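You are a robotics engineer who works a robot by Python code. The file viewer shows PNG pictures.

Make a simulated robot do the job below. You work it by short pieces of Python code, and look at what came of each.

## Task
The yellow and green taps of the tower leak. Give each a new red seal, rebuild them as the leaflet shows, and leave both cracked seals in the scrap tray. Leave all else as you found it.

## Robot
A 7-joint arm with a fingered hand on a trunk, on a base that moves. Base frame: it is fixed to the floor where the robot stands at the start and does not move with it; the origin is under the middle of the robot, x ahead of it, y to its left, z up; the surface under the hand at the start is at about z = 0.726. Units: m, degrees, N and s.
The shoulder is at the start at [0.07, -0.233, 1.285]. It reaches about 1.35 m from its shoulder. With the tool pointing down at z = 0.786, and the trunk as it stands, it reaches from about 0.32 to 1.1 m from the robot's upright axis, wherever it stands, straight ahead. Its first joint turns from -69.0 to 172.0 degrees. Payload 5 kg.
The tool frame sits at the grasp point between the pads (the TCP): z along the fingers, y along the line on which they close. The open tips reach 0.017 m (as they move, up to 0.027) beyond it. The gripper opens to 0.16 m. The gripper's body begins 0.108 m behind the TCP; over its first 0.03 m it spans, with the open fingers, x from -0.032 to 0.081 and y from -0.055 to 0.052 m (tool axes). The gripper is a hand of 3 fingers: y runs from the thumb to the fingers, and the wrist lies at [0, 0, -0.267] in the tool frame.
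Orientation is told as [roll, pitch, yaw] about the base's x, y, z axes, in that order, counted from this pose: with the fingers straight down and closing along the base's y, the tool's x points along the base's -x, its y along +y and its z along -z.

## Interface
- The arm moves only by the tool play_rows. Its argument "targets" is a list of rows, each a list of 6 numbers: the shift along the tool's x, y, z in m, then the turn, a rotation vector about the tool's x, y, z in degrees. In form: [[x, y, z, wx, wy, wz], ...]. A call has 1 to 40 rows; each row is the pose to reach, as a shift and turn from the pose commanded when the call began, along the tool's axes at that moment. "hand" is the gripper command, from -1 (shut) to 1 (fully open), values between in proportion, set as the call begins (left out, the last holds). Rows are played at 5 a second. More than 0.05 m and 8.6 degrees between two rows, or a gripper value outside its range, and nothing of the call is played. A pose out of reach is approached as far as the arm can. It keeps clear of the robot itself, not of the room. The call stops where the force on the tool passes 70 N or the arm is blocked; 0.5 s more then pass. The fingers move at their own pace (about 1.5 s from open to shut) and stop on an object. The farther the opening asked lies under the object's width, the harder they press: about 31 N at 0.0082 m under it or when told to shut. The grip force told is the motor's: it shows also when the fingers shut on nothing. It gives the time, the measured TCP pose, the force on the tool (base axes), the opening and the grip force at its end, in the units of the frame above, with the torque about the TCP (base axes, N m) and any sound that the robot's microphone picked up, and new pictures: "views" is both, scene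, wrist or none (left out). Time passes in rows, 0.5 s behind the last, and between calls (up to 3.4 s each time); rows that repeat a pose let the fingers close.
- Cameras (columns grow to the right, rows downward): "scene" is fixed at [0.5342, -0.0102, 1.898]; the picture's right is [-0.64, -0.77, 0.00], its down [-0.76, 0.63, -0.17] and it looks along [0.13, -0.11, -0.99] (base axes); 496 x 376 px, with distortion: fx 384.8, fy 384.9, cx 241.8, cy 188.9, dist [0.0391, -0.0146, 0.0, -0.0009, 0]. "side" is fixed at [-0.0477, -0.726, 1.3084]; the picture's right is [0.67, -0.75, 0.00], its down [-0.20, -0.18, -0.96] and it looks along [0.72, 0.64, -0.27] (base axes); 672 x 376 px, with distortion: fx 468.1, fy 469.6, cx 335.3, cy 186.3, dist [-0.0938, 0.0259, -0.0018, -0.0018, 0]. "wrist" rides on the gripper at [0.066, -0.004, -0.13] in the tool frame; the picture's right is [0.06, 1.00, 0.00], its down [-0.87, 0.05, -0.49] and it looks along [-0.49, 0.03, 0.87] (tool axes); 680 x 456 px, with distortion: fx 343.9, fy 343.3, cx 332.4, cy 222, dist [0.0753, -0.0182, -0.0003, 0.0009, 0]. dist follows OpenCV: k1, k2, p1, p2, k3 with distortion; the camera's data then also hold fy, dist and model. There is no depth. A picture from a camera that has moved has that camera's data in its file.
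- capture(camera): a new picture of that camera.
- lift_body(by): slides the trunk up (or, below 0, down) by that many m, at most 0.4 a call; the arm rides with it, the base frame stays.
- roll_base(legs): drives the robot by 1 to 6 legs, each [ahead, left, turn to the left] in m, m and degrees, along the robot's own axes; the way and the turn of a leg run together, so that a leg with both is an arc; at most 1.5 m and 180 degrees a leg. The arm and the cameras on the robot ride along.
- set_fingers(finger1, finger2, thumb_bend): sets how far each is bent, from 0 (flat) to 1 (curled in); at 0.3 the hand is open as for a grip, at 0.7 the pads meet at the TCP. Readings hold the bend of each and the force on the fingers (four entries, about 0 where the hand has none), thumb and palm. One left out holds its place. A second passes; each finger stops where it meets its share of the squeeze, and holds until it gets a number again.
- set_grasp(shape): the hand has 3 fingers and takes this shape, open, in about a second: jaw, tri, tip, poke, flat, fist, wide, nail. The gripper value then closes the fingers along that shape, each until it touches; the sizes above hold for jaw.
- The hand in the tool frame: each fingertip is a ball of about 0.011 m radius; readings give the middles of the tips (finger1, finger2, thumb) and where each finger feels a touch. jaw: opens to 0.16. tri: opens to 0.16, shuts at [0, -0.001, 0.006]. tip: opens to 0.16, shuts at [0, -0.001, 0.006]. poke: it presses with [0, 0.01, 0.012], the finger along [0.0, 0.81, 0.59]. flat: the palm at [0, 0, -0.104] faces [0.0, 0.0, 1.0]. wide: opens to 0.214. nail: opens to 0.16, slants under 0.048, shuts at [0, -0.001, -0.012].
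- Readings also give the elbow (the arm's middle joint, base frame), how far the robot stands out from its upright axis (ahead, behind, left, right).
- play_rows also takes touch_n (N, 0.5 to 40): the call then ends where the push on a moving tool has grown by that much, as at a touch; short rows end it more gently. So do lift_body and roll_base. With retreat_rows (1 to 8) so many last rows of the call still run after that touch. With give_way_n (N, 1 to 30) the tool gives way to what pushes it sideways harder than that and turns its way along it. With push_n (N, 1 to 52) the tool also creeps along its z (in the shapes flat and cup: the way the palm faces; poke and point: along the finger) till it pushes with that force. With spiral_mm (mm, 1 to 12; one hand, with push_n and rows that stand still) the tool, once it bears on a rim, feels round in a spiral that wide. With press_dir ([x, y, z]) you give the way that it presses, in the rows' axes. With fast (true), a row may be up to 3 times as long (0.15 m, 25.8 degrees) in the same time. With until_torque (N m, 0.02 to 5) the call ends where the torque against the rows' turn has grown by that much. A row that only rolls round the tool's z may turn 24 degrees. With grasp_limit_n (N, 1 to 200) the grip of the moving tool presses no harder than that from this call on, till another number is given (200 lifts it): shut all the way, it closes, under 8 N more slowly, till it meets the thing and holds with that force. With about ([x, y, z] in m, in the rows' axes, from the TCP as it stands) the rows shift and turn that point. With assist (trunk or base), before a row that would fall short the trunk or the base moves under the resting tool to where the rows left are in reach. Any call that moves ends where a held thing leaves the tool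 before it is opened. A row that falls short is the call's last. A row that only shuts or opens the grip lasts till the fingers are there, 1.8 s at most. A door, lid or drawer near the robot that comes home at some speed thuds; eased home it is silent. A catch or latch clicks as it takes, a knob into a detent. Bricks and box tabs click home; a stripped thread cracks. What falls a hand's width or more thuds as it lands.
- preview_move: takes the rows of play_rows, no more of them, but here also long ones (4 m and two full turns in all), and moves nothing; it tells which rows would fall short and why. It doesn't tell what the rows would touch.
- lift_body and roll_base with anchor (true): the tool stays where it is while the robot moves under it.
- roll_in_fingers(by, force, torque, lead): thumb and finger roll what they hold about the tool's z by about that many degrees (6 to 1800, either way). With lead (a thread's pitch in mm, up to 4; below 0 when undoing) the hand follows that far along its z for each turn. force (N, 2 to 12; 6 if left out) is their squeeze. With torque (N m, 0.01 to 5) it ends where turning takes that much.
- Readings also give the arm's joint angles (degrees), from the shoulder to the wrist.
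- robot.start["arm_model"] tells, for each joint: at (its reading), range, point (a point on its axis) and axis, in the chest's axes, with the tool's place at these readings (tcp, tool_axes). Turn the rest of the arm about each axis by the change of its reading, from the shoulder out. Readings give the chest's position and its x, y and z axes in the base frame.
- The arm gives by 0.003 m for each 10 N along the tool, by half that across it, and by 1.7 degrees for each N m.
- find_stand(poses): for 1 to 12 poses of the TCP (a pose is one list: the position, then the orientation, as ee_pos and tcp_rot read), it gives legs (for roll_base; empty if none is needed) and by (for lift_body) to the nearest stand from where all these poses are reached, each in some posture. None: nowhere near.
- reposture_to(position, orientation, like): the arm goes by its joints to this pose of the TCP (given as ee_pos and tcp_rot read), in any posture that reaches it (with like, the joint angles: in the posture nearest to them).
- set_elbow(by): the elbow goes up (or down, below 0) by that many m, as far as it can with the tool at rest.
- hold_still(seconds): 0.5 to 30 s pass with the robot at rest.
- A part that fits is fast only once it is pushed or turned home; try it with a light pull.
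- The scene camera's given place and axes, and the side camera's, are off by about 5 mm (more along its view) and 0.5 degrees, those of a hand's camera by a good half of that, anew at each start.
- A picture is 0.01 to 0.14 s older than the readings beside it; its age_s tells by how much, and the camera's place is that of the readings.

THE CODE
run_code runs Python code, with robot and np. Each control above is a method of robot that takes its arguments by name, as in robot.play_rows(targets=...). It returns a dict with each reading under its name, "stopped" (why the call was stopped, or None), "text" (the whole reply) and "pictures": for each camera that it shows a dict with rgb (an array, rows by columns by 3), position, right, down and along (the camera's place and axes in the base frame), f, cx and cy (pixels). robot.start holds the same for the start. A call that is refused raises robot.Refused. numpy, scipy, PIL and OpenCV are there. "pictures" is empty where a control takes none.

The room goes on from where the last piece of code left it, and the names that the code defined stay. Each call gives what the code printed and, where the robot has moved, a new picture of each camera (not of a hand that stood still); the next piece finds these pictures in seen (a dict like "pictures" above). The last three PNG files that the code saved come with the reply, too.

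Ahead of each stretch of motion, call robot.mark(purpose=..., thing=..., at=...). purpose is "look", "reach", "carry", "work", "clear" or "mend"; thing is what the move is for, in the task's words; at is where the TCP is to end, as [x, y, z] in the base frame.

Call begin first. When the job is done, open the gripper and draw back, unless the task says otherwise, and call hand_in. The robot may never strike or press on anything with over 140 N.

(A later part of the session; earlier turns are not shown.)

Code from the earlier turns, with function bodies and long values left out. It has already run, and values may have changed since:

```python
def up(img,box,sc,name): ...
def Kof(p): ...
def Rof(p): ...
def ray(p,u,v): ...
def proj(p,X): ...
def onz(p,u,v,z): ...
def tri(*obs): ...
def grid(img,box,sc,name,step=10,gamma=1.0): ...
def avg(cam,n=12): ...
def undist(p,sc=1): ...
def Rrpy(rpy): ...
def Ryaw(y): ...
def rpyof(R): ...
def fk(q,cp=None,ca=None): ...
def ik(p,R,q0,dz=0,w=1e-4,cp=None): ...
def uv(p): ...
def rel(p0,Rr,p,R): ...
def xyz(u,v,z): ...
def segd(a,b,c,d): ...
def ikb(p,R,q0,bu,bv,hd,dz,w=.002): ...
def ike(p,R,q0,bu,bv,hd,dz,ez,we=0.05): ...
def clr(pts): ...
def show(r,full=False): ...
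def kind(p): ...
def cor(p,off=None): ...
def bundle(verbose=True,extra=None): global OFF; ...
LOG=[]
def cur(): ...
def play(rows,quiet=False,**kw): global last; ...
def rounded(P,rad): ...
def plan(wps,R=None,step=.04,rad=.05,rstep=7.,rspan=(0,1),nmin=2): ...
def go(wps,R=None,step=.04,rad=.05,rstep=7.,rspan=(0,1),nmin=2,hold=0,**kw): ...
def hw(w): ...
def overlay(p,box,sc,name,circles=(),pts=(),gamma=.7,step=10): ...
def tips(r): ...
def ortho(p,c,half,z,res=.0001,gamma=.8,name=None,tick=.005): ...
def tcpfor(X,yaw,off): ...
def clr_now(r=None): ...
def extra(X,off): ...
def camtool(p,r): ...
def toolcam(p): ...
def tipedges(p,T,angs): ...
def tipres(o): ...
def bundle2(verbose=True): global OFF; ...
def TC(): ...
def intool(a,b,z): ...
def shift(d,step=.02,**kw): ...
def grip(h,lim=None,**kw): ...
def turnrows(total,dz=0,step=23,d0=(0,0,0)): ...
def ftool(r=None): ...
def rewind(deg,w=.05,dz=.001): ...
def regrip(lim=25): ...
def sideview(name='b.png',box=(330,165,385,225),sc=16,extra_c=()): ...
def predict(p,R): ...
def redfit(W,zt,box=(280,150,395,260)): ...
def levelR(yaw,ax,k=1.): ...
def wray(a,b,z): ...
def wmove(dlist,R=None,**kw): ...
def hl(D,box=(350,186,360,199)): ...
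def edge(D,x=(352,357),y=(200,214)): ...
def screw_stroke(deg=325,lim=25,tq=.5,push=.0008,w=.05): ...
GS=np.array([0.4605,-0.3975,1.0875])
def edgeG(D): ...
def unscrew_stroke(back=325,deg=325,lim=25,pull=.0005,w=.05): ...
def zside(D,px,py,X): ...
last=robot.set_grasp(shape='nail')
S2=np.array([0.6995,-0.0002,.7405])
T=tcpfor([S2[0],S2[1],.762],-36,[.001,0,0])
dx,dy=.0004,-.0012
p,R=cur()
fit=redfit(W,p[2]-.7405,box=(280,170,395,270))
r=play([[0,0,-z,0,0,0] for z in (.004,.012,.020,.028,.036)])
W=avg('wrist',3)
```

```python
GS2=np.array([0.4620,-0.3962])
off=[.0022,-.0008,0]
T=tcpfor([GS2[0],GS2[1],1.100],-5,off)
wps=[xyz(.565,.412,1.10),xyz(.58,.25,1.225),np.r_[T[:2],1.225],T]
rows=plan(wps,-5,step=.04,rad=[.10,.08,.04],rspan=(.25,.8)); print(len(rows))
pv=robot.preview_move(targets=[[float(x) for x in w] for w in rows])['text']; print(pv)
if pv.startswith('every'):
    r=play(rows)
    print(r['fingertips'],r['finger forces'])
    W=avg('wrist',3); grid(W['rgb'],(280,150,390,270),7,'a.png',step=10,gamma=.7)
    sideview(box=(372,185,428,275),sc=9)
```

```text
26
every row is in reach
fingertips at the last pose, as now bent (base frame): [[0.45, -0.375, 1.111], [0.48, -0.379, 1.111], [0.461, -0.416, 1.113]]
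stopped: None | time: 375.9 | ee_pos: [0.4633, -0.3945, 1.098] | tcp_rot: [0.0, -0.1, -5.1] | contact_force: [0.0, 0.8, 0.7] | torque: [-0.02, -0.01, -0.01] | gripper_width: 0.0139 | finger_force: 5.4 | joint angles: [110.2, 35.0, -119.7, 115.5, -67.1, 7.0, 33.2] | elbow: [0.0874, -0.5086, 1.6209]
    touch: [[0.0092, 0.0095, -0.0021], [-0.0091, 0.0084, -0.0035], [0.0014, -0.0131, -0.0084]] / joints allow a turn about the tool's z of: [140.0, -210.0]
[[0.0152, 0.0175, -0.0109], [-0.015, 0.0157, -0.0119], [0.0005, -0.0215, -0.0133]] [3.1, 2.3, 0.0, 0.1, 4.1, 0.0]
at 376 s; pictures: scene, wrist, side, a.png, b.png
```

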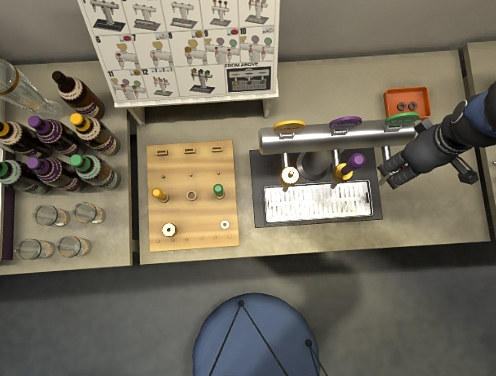

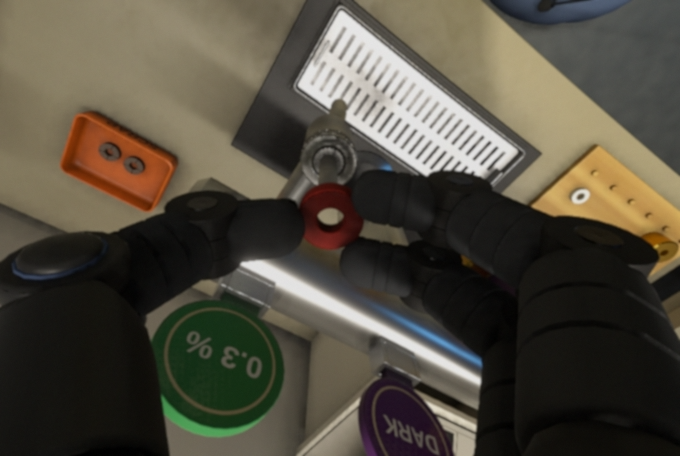

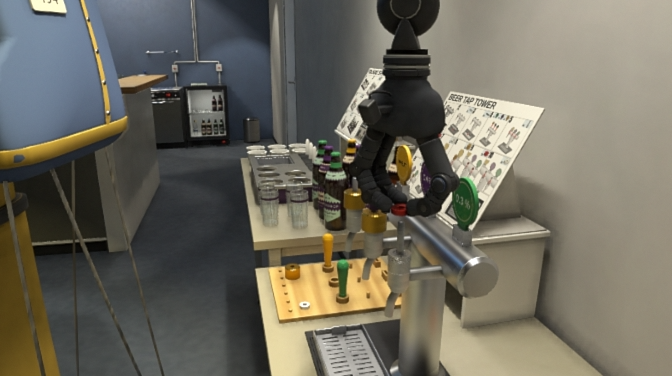

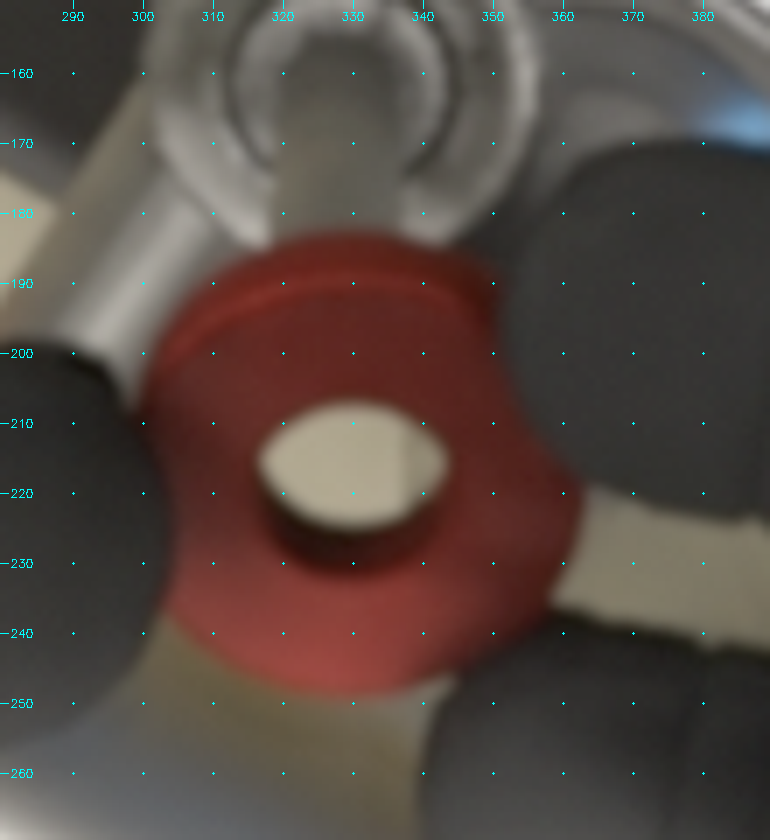

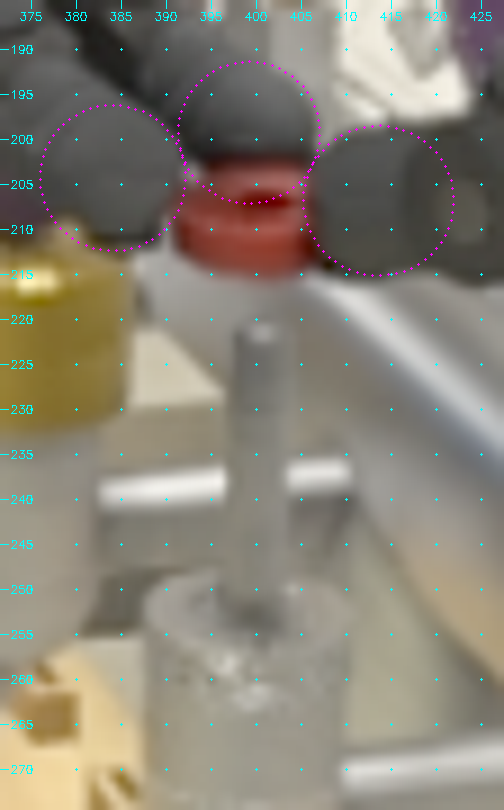

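```python
W=avg('wrist',8); grid(W['rgb'],(295,125,365,195),12,'a.png',step=5,gamma=.7)
p,R=cur()
print('hole top',intool(330,219.3,-.0085),'bot',intool(330,212.3,-.002))
print('body',intool(328,161.5,p[2]-1.042), wray(328,161.5,1.042))
```

```text
hole top [ 0.0023 -0.0011 -0.0085] bot [ 0.002  -0.0011 -0.002 ]
body [ 0.0033 -0.0025  0.056 ] [ 0.4598 -0.3967  1.042 ]
(D, px, py, X)
at 376 s; pictures: a.png
```

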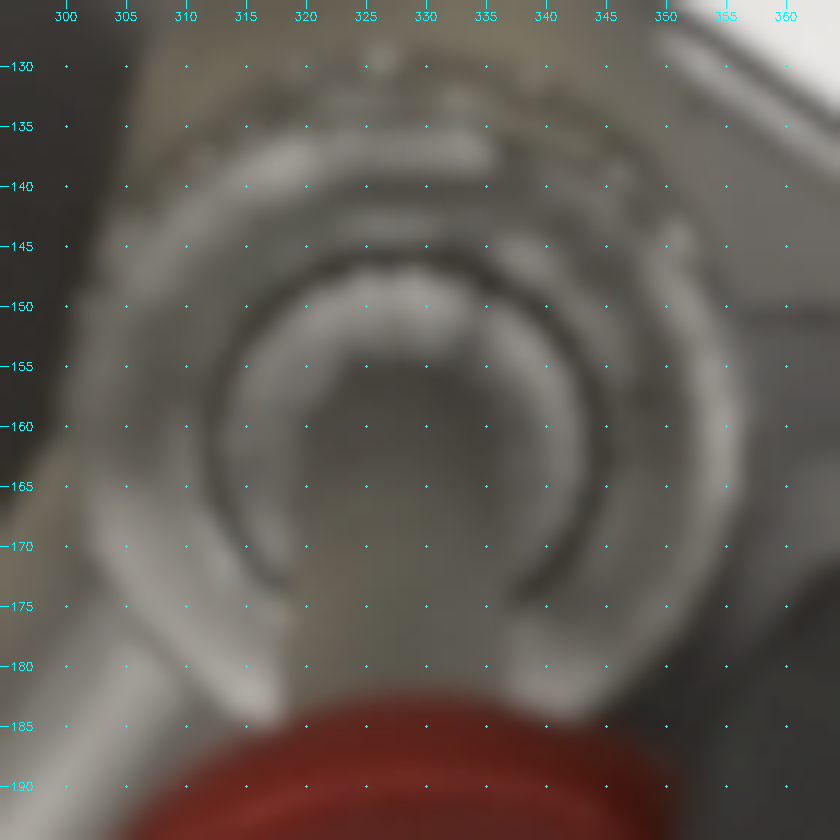

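```python
dx,dy=.0009,-.0012
r=play([[dx,dy,.004,0,0,0],[dx,dy,.008,0,0,0],[dx,dy,.010,0,0,0]],touch_n=1.5)
W=avg('wrist',6); grid(W['rgb'],(290,150,370,250),9,'a.png',step=5,gamma=.7)
sideview(box=(382,200,418,240),sc=18);
```

```text
stopped: None | time: 377.0 | ee_pos: [0.4619, -0.3929, 1.0895] | tcp_rot: [0.0, -0.1, -5.1] | contact_force: [0.4, -0.1, 0.2] | torque: [0.0, 0.02, -0.03] | gripper_width: 0.0139 | finger_force: 4.2 | joint angles: [109.5, 35.0, -119.9, 115.4, -66.8, 6.3, 33.1] | elbow: [0.0859, -0.5095, 1.6169]
    touch: [[0.0084, 0.0099, -0.0025], [-0.0084, 0.0069, -0.0037], [0.001, -0.0128, -0.0085]] / joints allow a turn about the tool's z of: [140.0, -210.0]
at 377 s; pictures: scene, wrist, side, a.png, b.png
```

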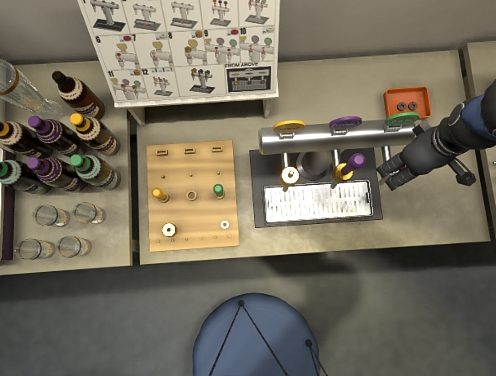

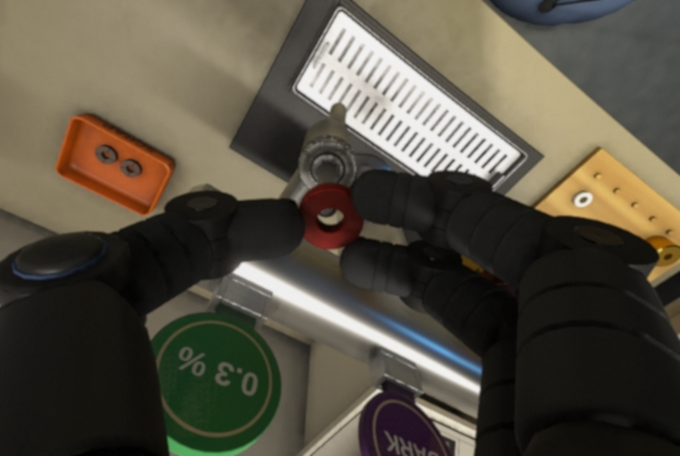

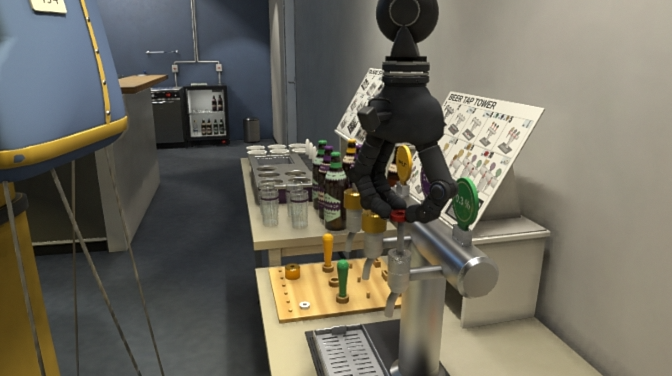

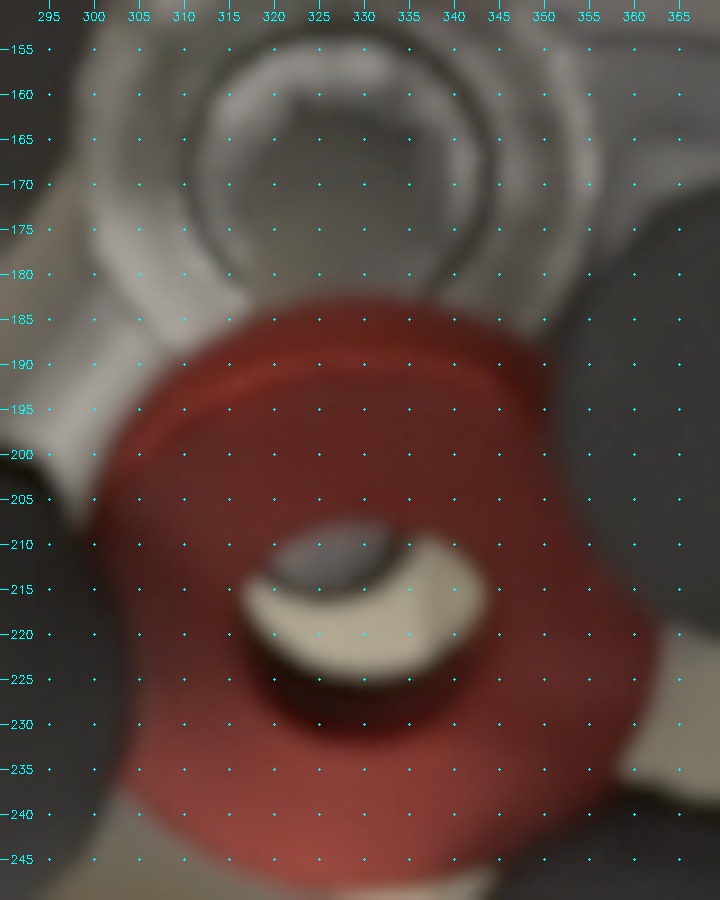

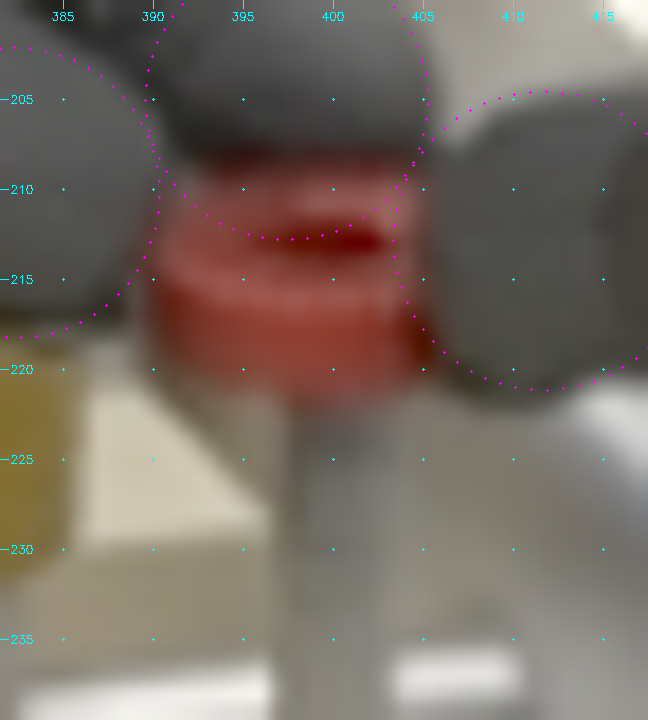

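```python
p,R=cur()
print('stem',intool(325.5,206,p[2]-1.086),'edge',intool(325.5,216.5,p[2]-1.086),'body',intool(327,168.5,p[2]-1.042))
print('hole top',intool(330,219.5,-.0085),'bot',intool(330,212.5,-.002),'bot edge',intool(330,225,-.002))
```

```text
stem [ 0.002  -0.0031  0.0035] edge [-0.0031 -0.0028  0.0035] body [ 0.0024 -0.0029  0.0475]
hole top [ 0.0022 -0.0011 -0.0085] bot [ 0.0019 -0.0011 -0.002 ] bot edge [-0.0041 -0.0007 -0.002 ]
at 377 s; pictures: none, as the robot has not moved
```

```python
dx,dy=.0001,-.0019
r=play([[dx,dy,0,0,0,0],[dx,dy,.001,0,0,0]]+[[dx,dy,z,0,0,0] for z in (.003,.005,.008,.012,.016)],touch_n=1.5)
print(r['finger forces'])
W=avg('wrist',6); grid(W['rgb'],(290,160,370,260),9,'a.png',step=5,gamma=.7)
sideview(box=(382,205,418,245),sc=18);
```

```text
stopped: None | time: 378.8 | ee_pos: [0.4636, -0.398, 1.0734] | tcp_rot: [0.0, -0.1, -5.1] | contact_force: [0.3, 0.4, -0.5] | torque: [0.0, 0.0, -0.01] | gripper_width: 0.0139 | finger_force: 5.3 | joint angles: [108.1, 34.9, -120.3, 114.6, -66.2, 5.1, 32.3] | elbow: [0.0882, -0.5099, 1.6066]
    touch: [[0.0093, 0.0108, -0.0035], [-0.0086, 0.0069, -0.0042], [0.0014, -0.0133, -0.0083]] / joints allow a turn about the tool's z of: [140.0, -210.0]
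[4.6, 2.5, 0.1, 0.0, 4.9, 0.0]
at 379 s; pictures: scene, wrist, side, a.png, b.png
```

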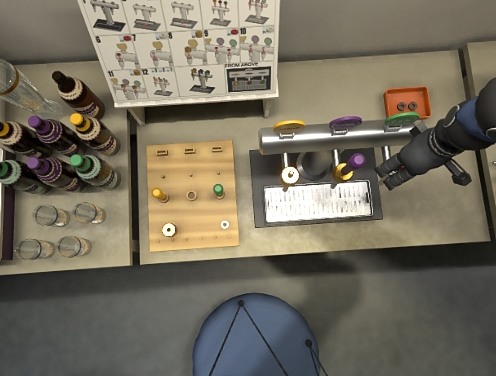

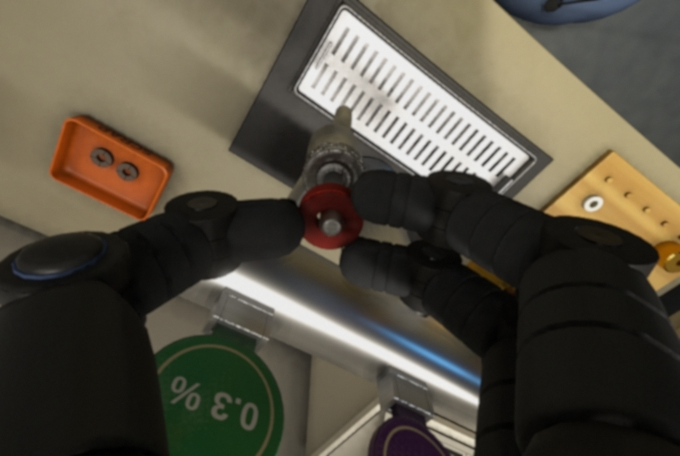

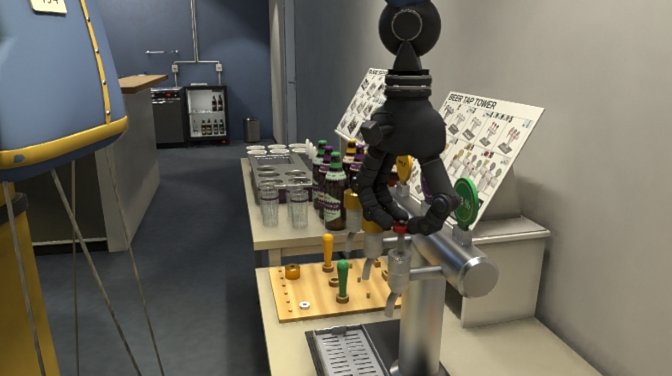

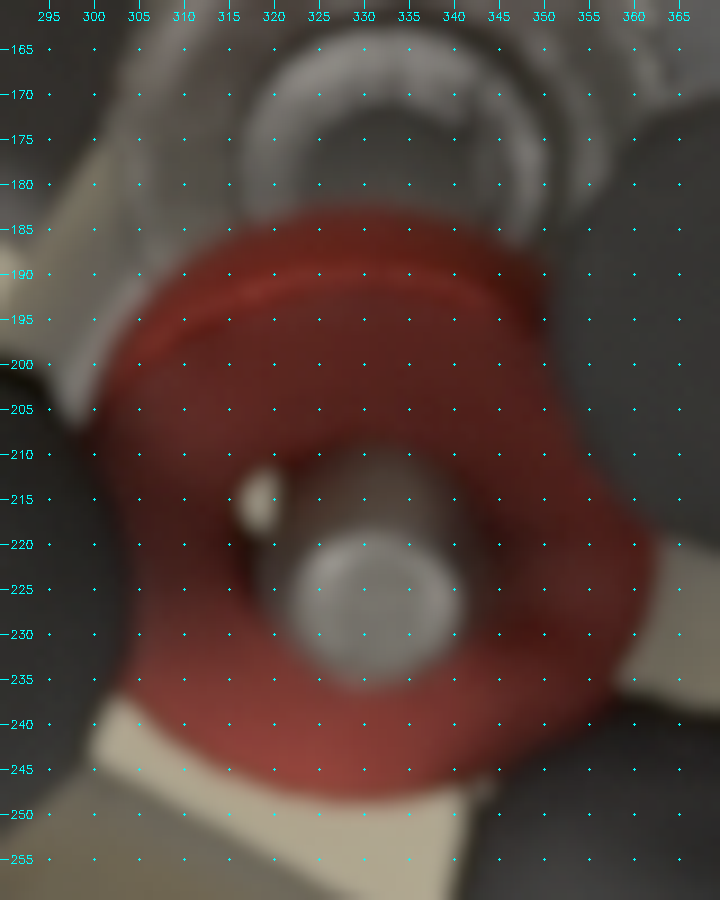

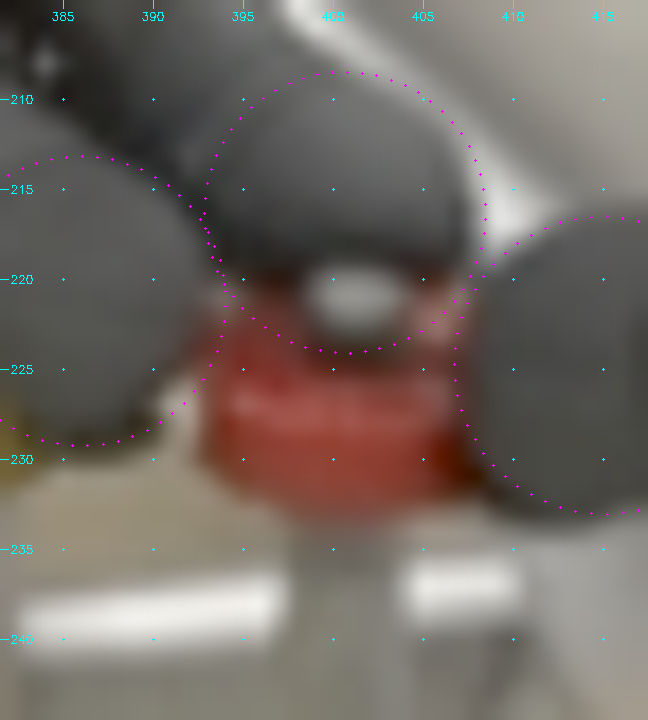

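```python
dy=.0006
r=play([[0,dy,z,0,0,0] for z in (.005,.012,.019,.025,.029,.032,.0345)],touch_n=2.5)
print(r['finger forces'])
W=avg('wrist',4); grid(W['rgb'],(280,160,390,290),7,'a.png',step=10,gamma=.7)
sideview(box=(378,215,424,275),sc=14);
```

```text
stopped: None | time: 380.7 | ee_pos: [0.461, -0.3973, 1.0402] | tcp_rot: [0.0, -0.1, -5.1] | contact_force: [1.2, 1.3, 0.7] | torque: [0.0, 0.01, 0.03] | gripper_width: 0.0139 | finger_force: 4.6 | joint angles: [105.9, 34.5, -121.7, 113.8, -64.4, 2.9, 31.9] | elbow: [0.0975, -0.5139, 1.5863]
    touch: [[0.0091, 0.0108, -0.0026], [-0.0091, 0.0072, -0.0026], [0.0013, -0.0135, -0.0087]] / joints allow a turn about the tool's z of: [140.0, -210.0]
[5.0, 3.3, 0.0, 0.0, 4.9, 0.1]
at 381 s; pictures: scene, wrist, side, a.png, b.png
```

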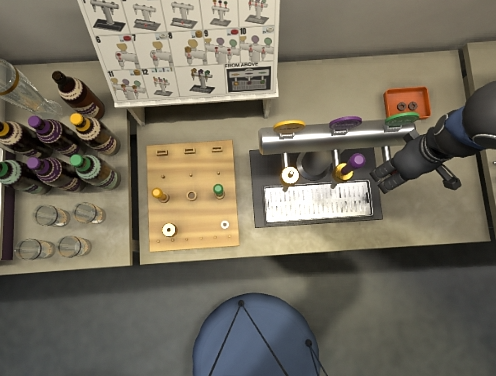

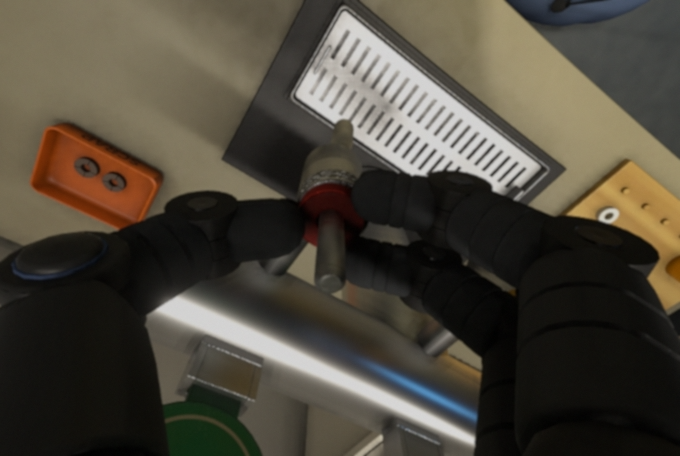

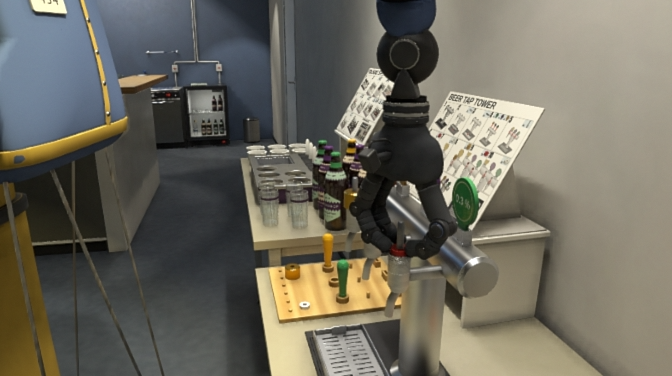

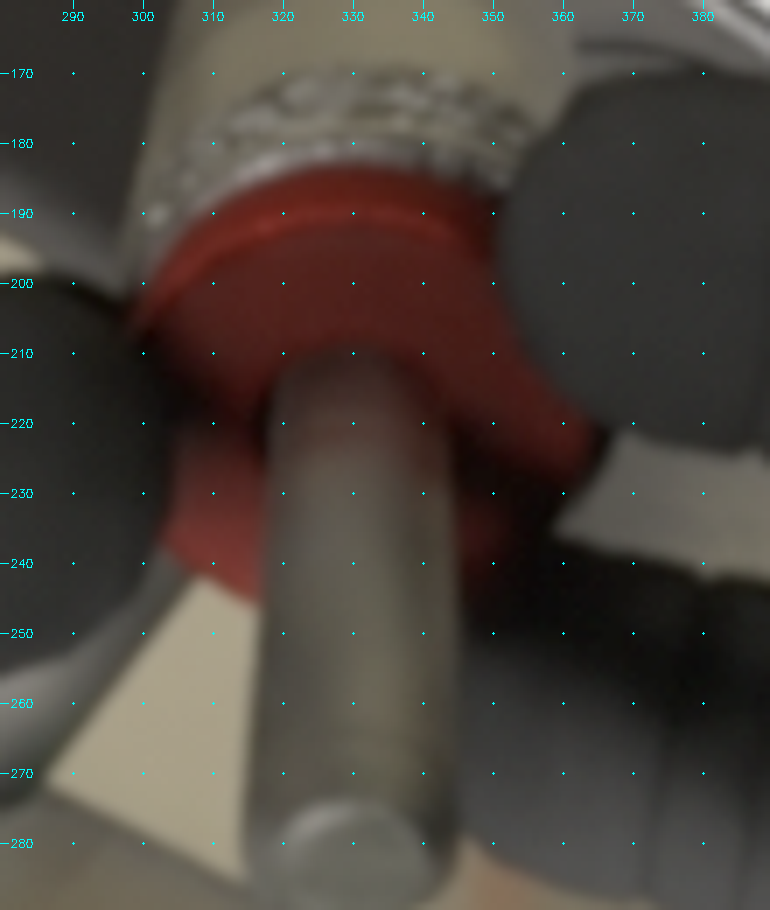

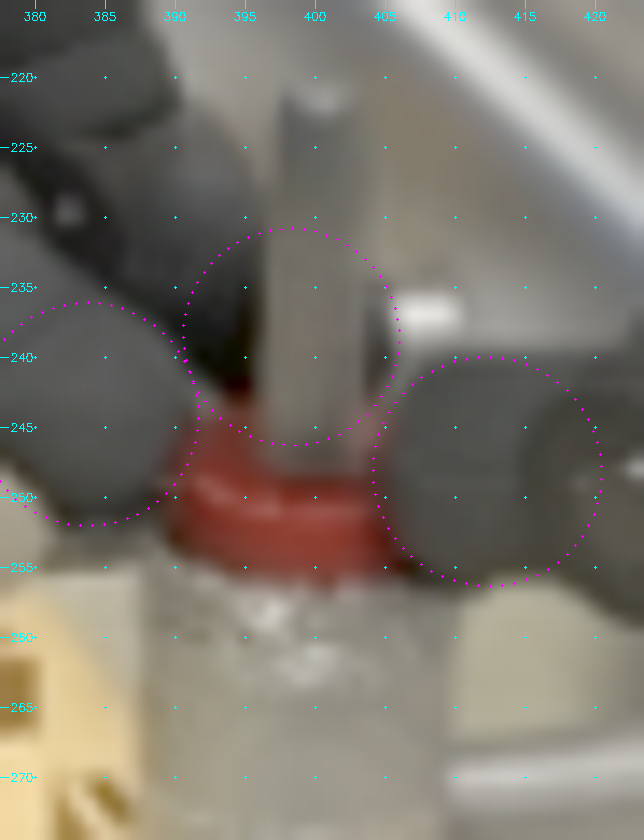

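```python
p,_=cur()
robot.mark(purpose='clear',thing='new red seal for the green tap',at=[float(p[0]),float(p[1]),1.11])
r=grip(hw(.035))
r=play([[0,0,-z,0,0,0] for z in (.006,.02,.045,.07)])
W=avg('wrist',3); grid(W['rgb'],(280,120,390,250),6,'a.png',step=10,gamma=.7)
sideview(box=(378,215,424,275),sc=12);
WG=np.array([0.6362,-0.0230,.7415])
robot.mark(purpose='reach',thing='green tap white washer',at=[float(WG[0]),float(WG[1]),0.731])
T=tcpfor([WG[0],WG[1],.762],-36,[.0005,0,0])
p,_=cur()
wps=[np.r_[p[:2],1.225],xyz(.55,.22,1.225),np.r_[T[:2],1.10],T]
rows=plan(wps,-36,step=.045,rad=[.05,.08,.10],rspan=(.15,.7)); print(len(rows))
pv=robot.preview_move(targets=[[float(x) for x in w] for w in rows])['text']; print(pv)
print(predict(np.r_[T[:2],.731],Ryaw(-36)))
```

```text
stopped: None | time: 382.1 | ee_pos: [0.4608, -0.3976, 1.0403] | tcp_rot: [0.0, -0.1, -5.1] | contact_force: [-0.4, -0.6, 0.5] | torque: [-0.02, -0.01, 0.02] | gripper_width: 0.0334 | finger_force: 0.1 | joint angles: [106.0, 34.5, -121.7, 113.9, -64.4, 2.8, 31.9] | elbow: [0.0975, -0.5139, 1.5863]
    mean force: [0.26, 0.32, 0.36] / joints allow a turn about the tool's z of: [140.0, -210.0]
    [0.1, 0.0, 0.0, 0.0, 0.1, 0.0] [[0.0154, 0.0276, -0.0104], [-0.0157, 0.0288, -0.012], [0.0004, -0.0294, -0.0124]]
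stopped: None | time: 383.4 | ee_pos: [0.4627, -0.3969, 1.1096] | tcp_rot: [0.0, -0.2, -5.1] | contact_force: [0.5, -0.2, -0.1] | torque: [0.01, 0.02, 0.04] | gripper_width: 0.0334 | finger_force: 0.1 | joint angles: [110.6, 35.4, -119.2, 115.4, -67.8, 7.7, 32.8] | elbow: [0.0799, -0.5075, 1.6267]
    joints allow a turn about the tool's z of: [140.0, -210.0]
22
every row is in reach
fingertips at the last pose, as now bent (base frame): [[0.64, 0.008, 0.772], [0.664, -0.01, 0.772], [0.618, -0.048, 0.774]]
(array([  72.,   -4., -119.,   91.,  -63.,  -18.,   82.]), np.float64(0.095), array([ 0.522, -0.018,  1.29 ]))
at 383 s; pictures: scene, wrist, side, a.png, b.png
```

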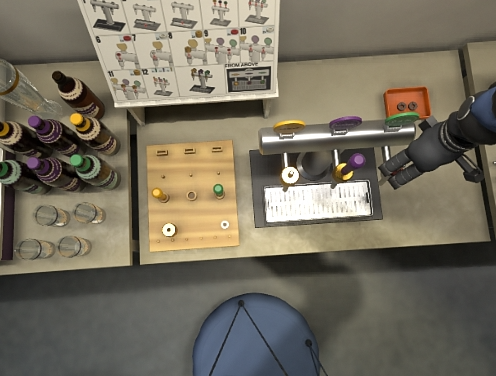

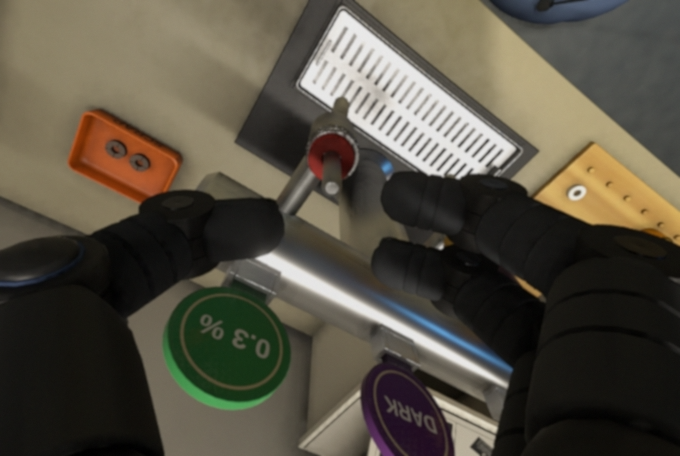

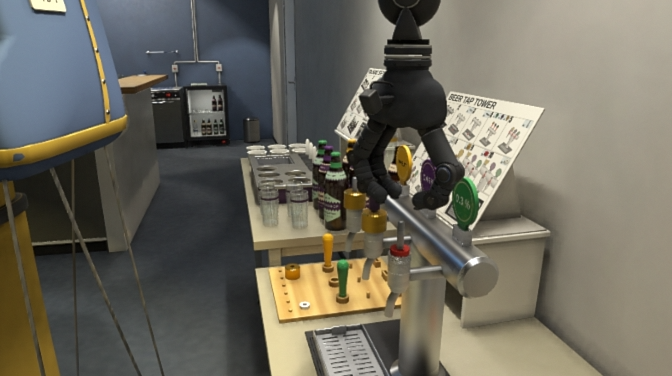

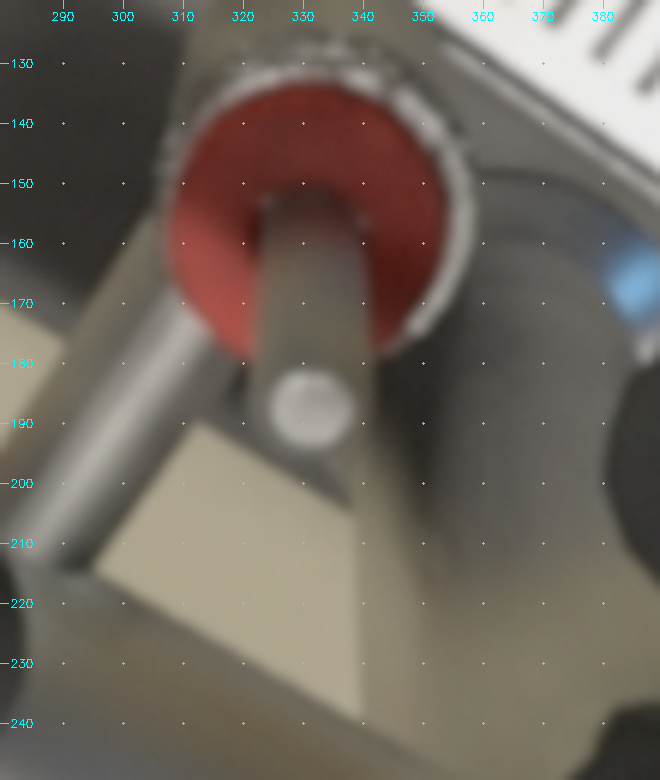

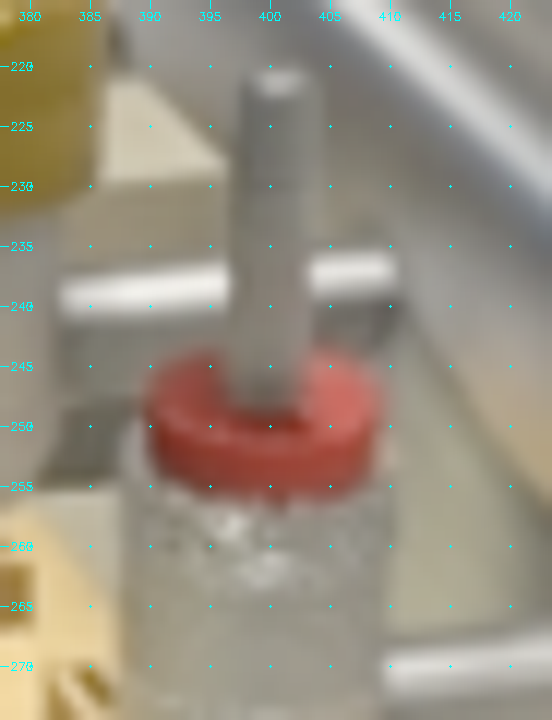

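```python
r=play(rows); print(clr_now(), r['fingertips'])
W=avg('wrist',4); grid(W['rgb'],(280,140,390,250),7,'a.png',step=10,gamma=.7)
```

```text
stopped: None | time: 388.5 | ee_pos: [0.6376, -0.02, 0.7616] | tcp_rot: [0.0, 0.3, -36.1] | contact_force: [-0.7, 0.1, -0.4] | torque: [-0.02, -0.02, 0.02] | gripper_width: 0.0334 | finger_force: 0.1 | joint angles: [80.4, -7.5, -125.7, 94.7, -56.5, -12.2, 88.1] | elbow: [0.4434, -0.3143, 1.3616]
    joints allow a turn about the tool's z of: [90.0, -270.0]
(0.135, array([0.546, 0.011, 1.36 ]), array([0.545, 0.363, 1.121])) [[0.0154, 0.0276, -0.0104], [-0.0157, 0.0288, -0.012], [0.0004, -0.0294, -0.0124]]
at 388 s; pictures: scene, wrist, side, a.png
```

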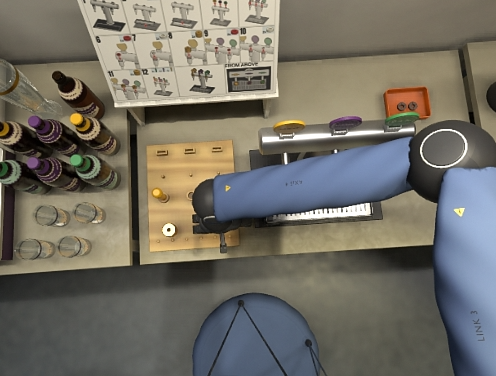

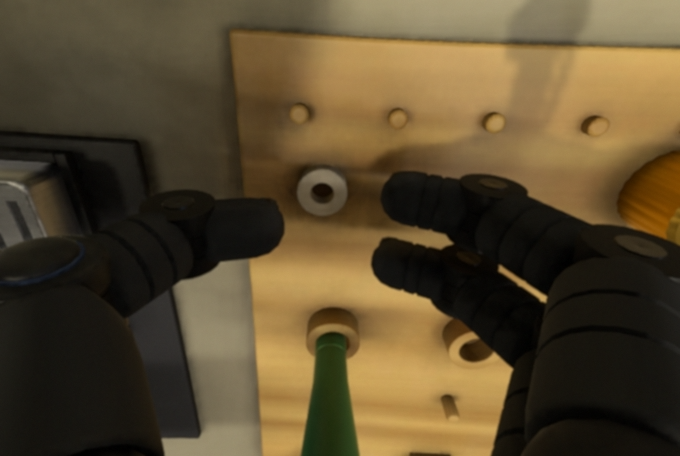

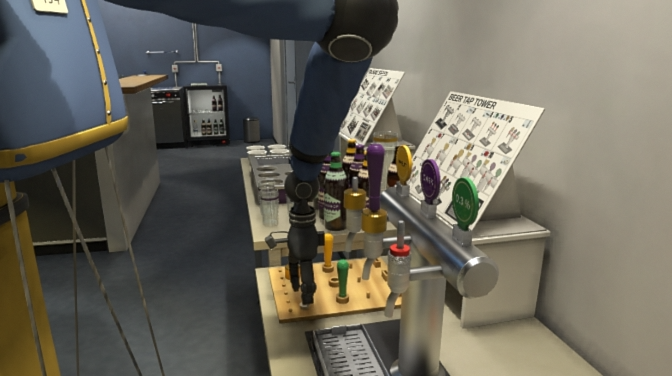

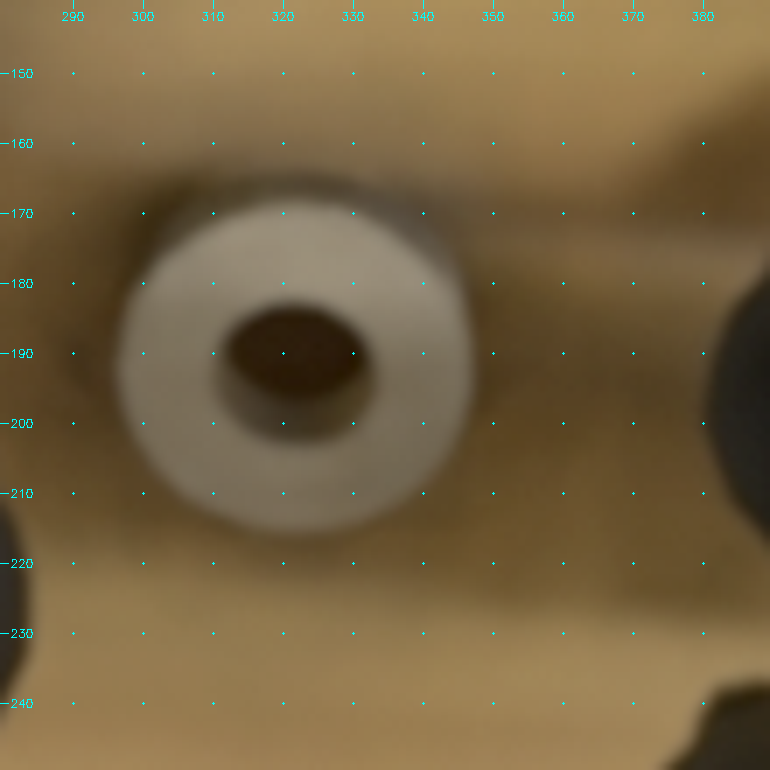

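```python
p,R=cur(); c=intool(321.8,193,p[2]-.7415); print(c)
dx,dy=c[0]-.0003,c[1]+.0005
h=p[2]-.731
r=play([[dx*f,dy*f,z,0,0,0] for f,z in ((.6,.005),(1,.013),(1,h-.009),(1,h-.004),(1,h),(1,h+.003))],touch_n=3)
print(r['fingertips'],r['finger forces'],clr_now())
W=avg('wrist',3); grid(W['rgb'],(270,150,410,290),6,'a.png',step=10,gamma=.7)
```

```text
[ 0.0004 -0.005   0.0201]
stopped: stopped in row 6: the force on the tool changed by as much as was asked; the commanded pose now lies on the row's line, as far along as the tool got | time: 390.7 | ee_pos: [0.6333, -0.0272, 0.7309] | tcp_rot: [0.0, 0.2, -36.1] | contact_force: [0.5, 1.0, 0.6] | torque: [0.02, -0.01, 0.01] | gripper_width: 0.0334 | finger_force: 0.1 | joint angles: [76.5, -5.7, -124.5, 92.3, -57.4, -14.8, 84.4] | elbow: [0.4271, -0.3181, 1.3218]
    touch: [[0.0118, 0.0223, -0.0012], [-0.0184, 0.0221, -0.0007], -] / joints allow a turn about the tool's z of: [100.0, -270.0]
[[0.0155, 0.0279, -0.0119], [-0.0158, 0.0281, -0.0123], [0.0004, -0.0294, -0.0124]] [0.3, 0.3, 0.0, 0.0, 0.0, 0.1] (0.106, array([ 0.537, -0.005,  1.323]), array([0.551, 0.352, 1.091]))
at 391 s; pictures: scene, wrist, side, a.png
```

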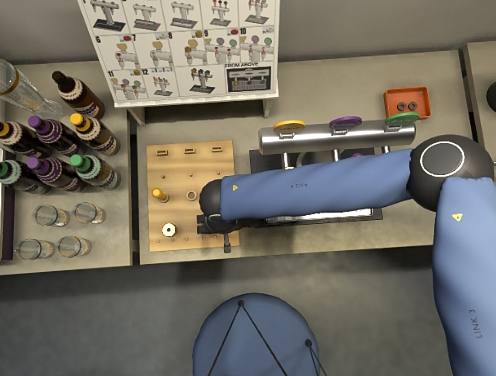

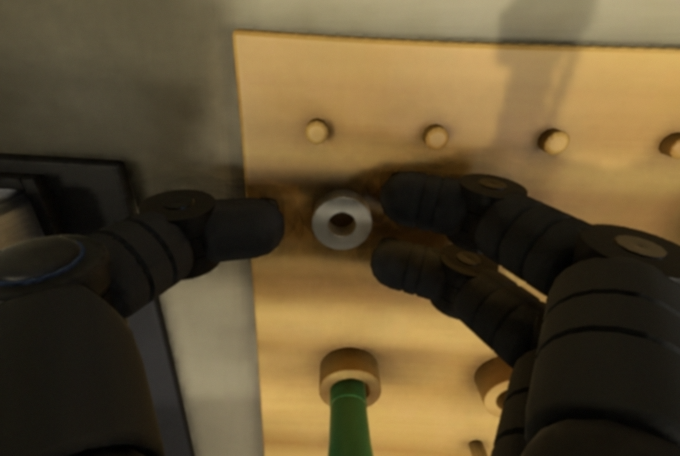

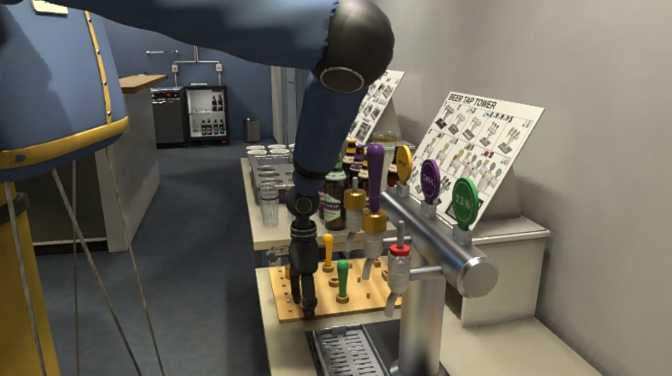

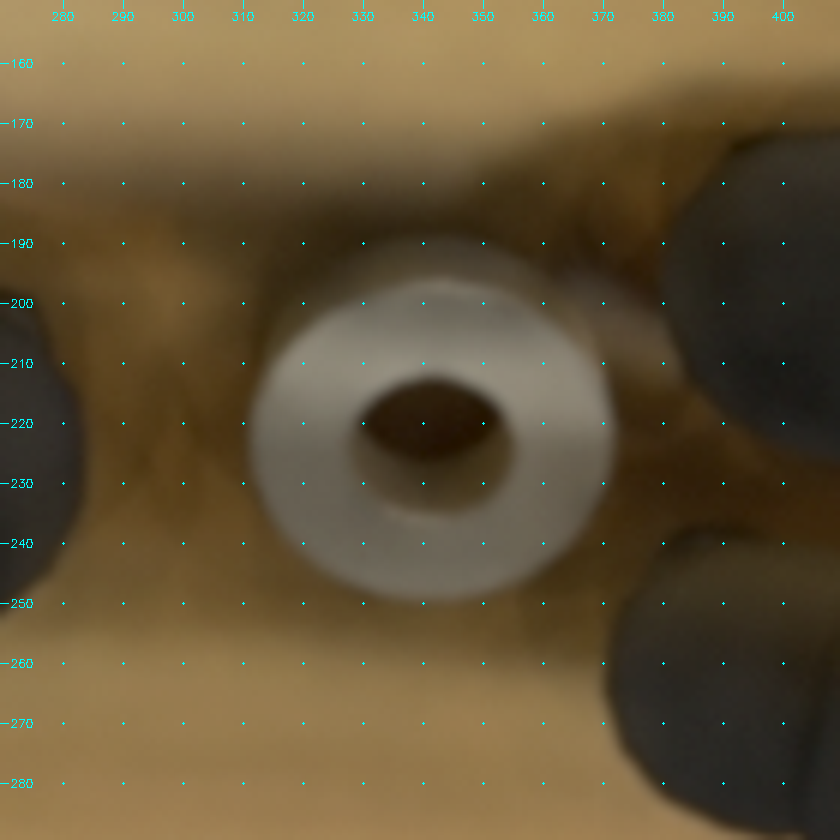

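```python
print(intool(341.5,224,-.0105))
r=play([[0.0002,.003,0,0,0,0]]*6,hand=-1,grasp_limit_n=5,push_n=3)
print(r['fingertips'],r['finger forces'])
W=avg('wrist',3); grid(W['rgb'],(270,150,410,290),6,'b.png',step=10,gamma=.7)
robot.mark(purpose='carry',thing='green tap white washer',at=[float(GS[0]),float(GS[1]),1.048])
r=play([[0,0,-z,0,0,0] for z in (.004,.012,.020,.028,.036)])
print(r['fingertips'],r['finger forces'])
W=avg('wrist',3); grid(W['rgb'],(270,150,410,290),6,'a.png',step=10,gamma=.7)
```

```text
[ 0.0016  0.0035 -0.0105]
stopped: None | time: 392.2 | ee_pos: [0.6341, -0.0233, 0.7303] | tcp_rot: [0.0, 0.2, -36.1] | contact_force: [0.0, -0.5, 2.8] | torque: [0.03, 0.02, 0.02] | gripper_width: 0.0124 | finger_force: 5.1 | joint angles: [76.4, -6.0, -124.5, 92.1, -57.5, -14.8, 84.5] | elbow: [0.4289, -0.32, 1.322]
    mean force: [-0.14, -0.13, 0.45] / touch: [[0.0089, 0.0088, -0.0042], [-0.0087, 0.0086, -0.0047], [0.0, -0.0106, -0.009]] / joints allow a turn about the tool's z of: [100.0, -270.0]
[[0.0157, 0.0149, -0.0121], [-0.0154, 0.0147, -0.0119], [-0.0005, -0.0206, -0.0144]] [2.8, 3.0, 0.1, 0.0, 4.4, 0.0]
stopped: None | time: 393.8 | ee_pos: [0.6358, -0.0232, 0.7657] | tcp_rot: [0.0, 0.2, -36.1] | contact_force: [0.6, 0.1, -1.0] | torque: [0.01, 0.02, 0.01] | gripper_width: 0.0121 | finger_force: 4.7 | joint angles: [78.5, -5.3, -122.3, 95.0, -59.8, -14.1, 86.4] | elbow: [0.4303, -0.3276, 1.3415]
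    touch: [[0.0096, 0.0079, -0.0042], [-0.0099, 0.0082, -0.0041], [0.0001, -0.0111, -0.0092]] / joints allow a turn about the tool's z of: [90.0, -270.0]
[[0.0157, 0.0149, -0.0121], [-0.0154, 0.0147, -0.0119], [-0.0005, -0.0206, -0.0144]] [3.2, 3.2, 0.0, 0.1, 4.6, 0.0]
at 394 s; pictures: scene, wrist, side, b.png, a.png
```

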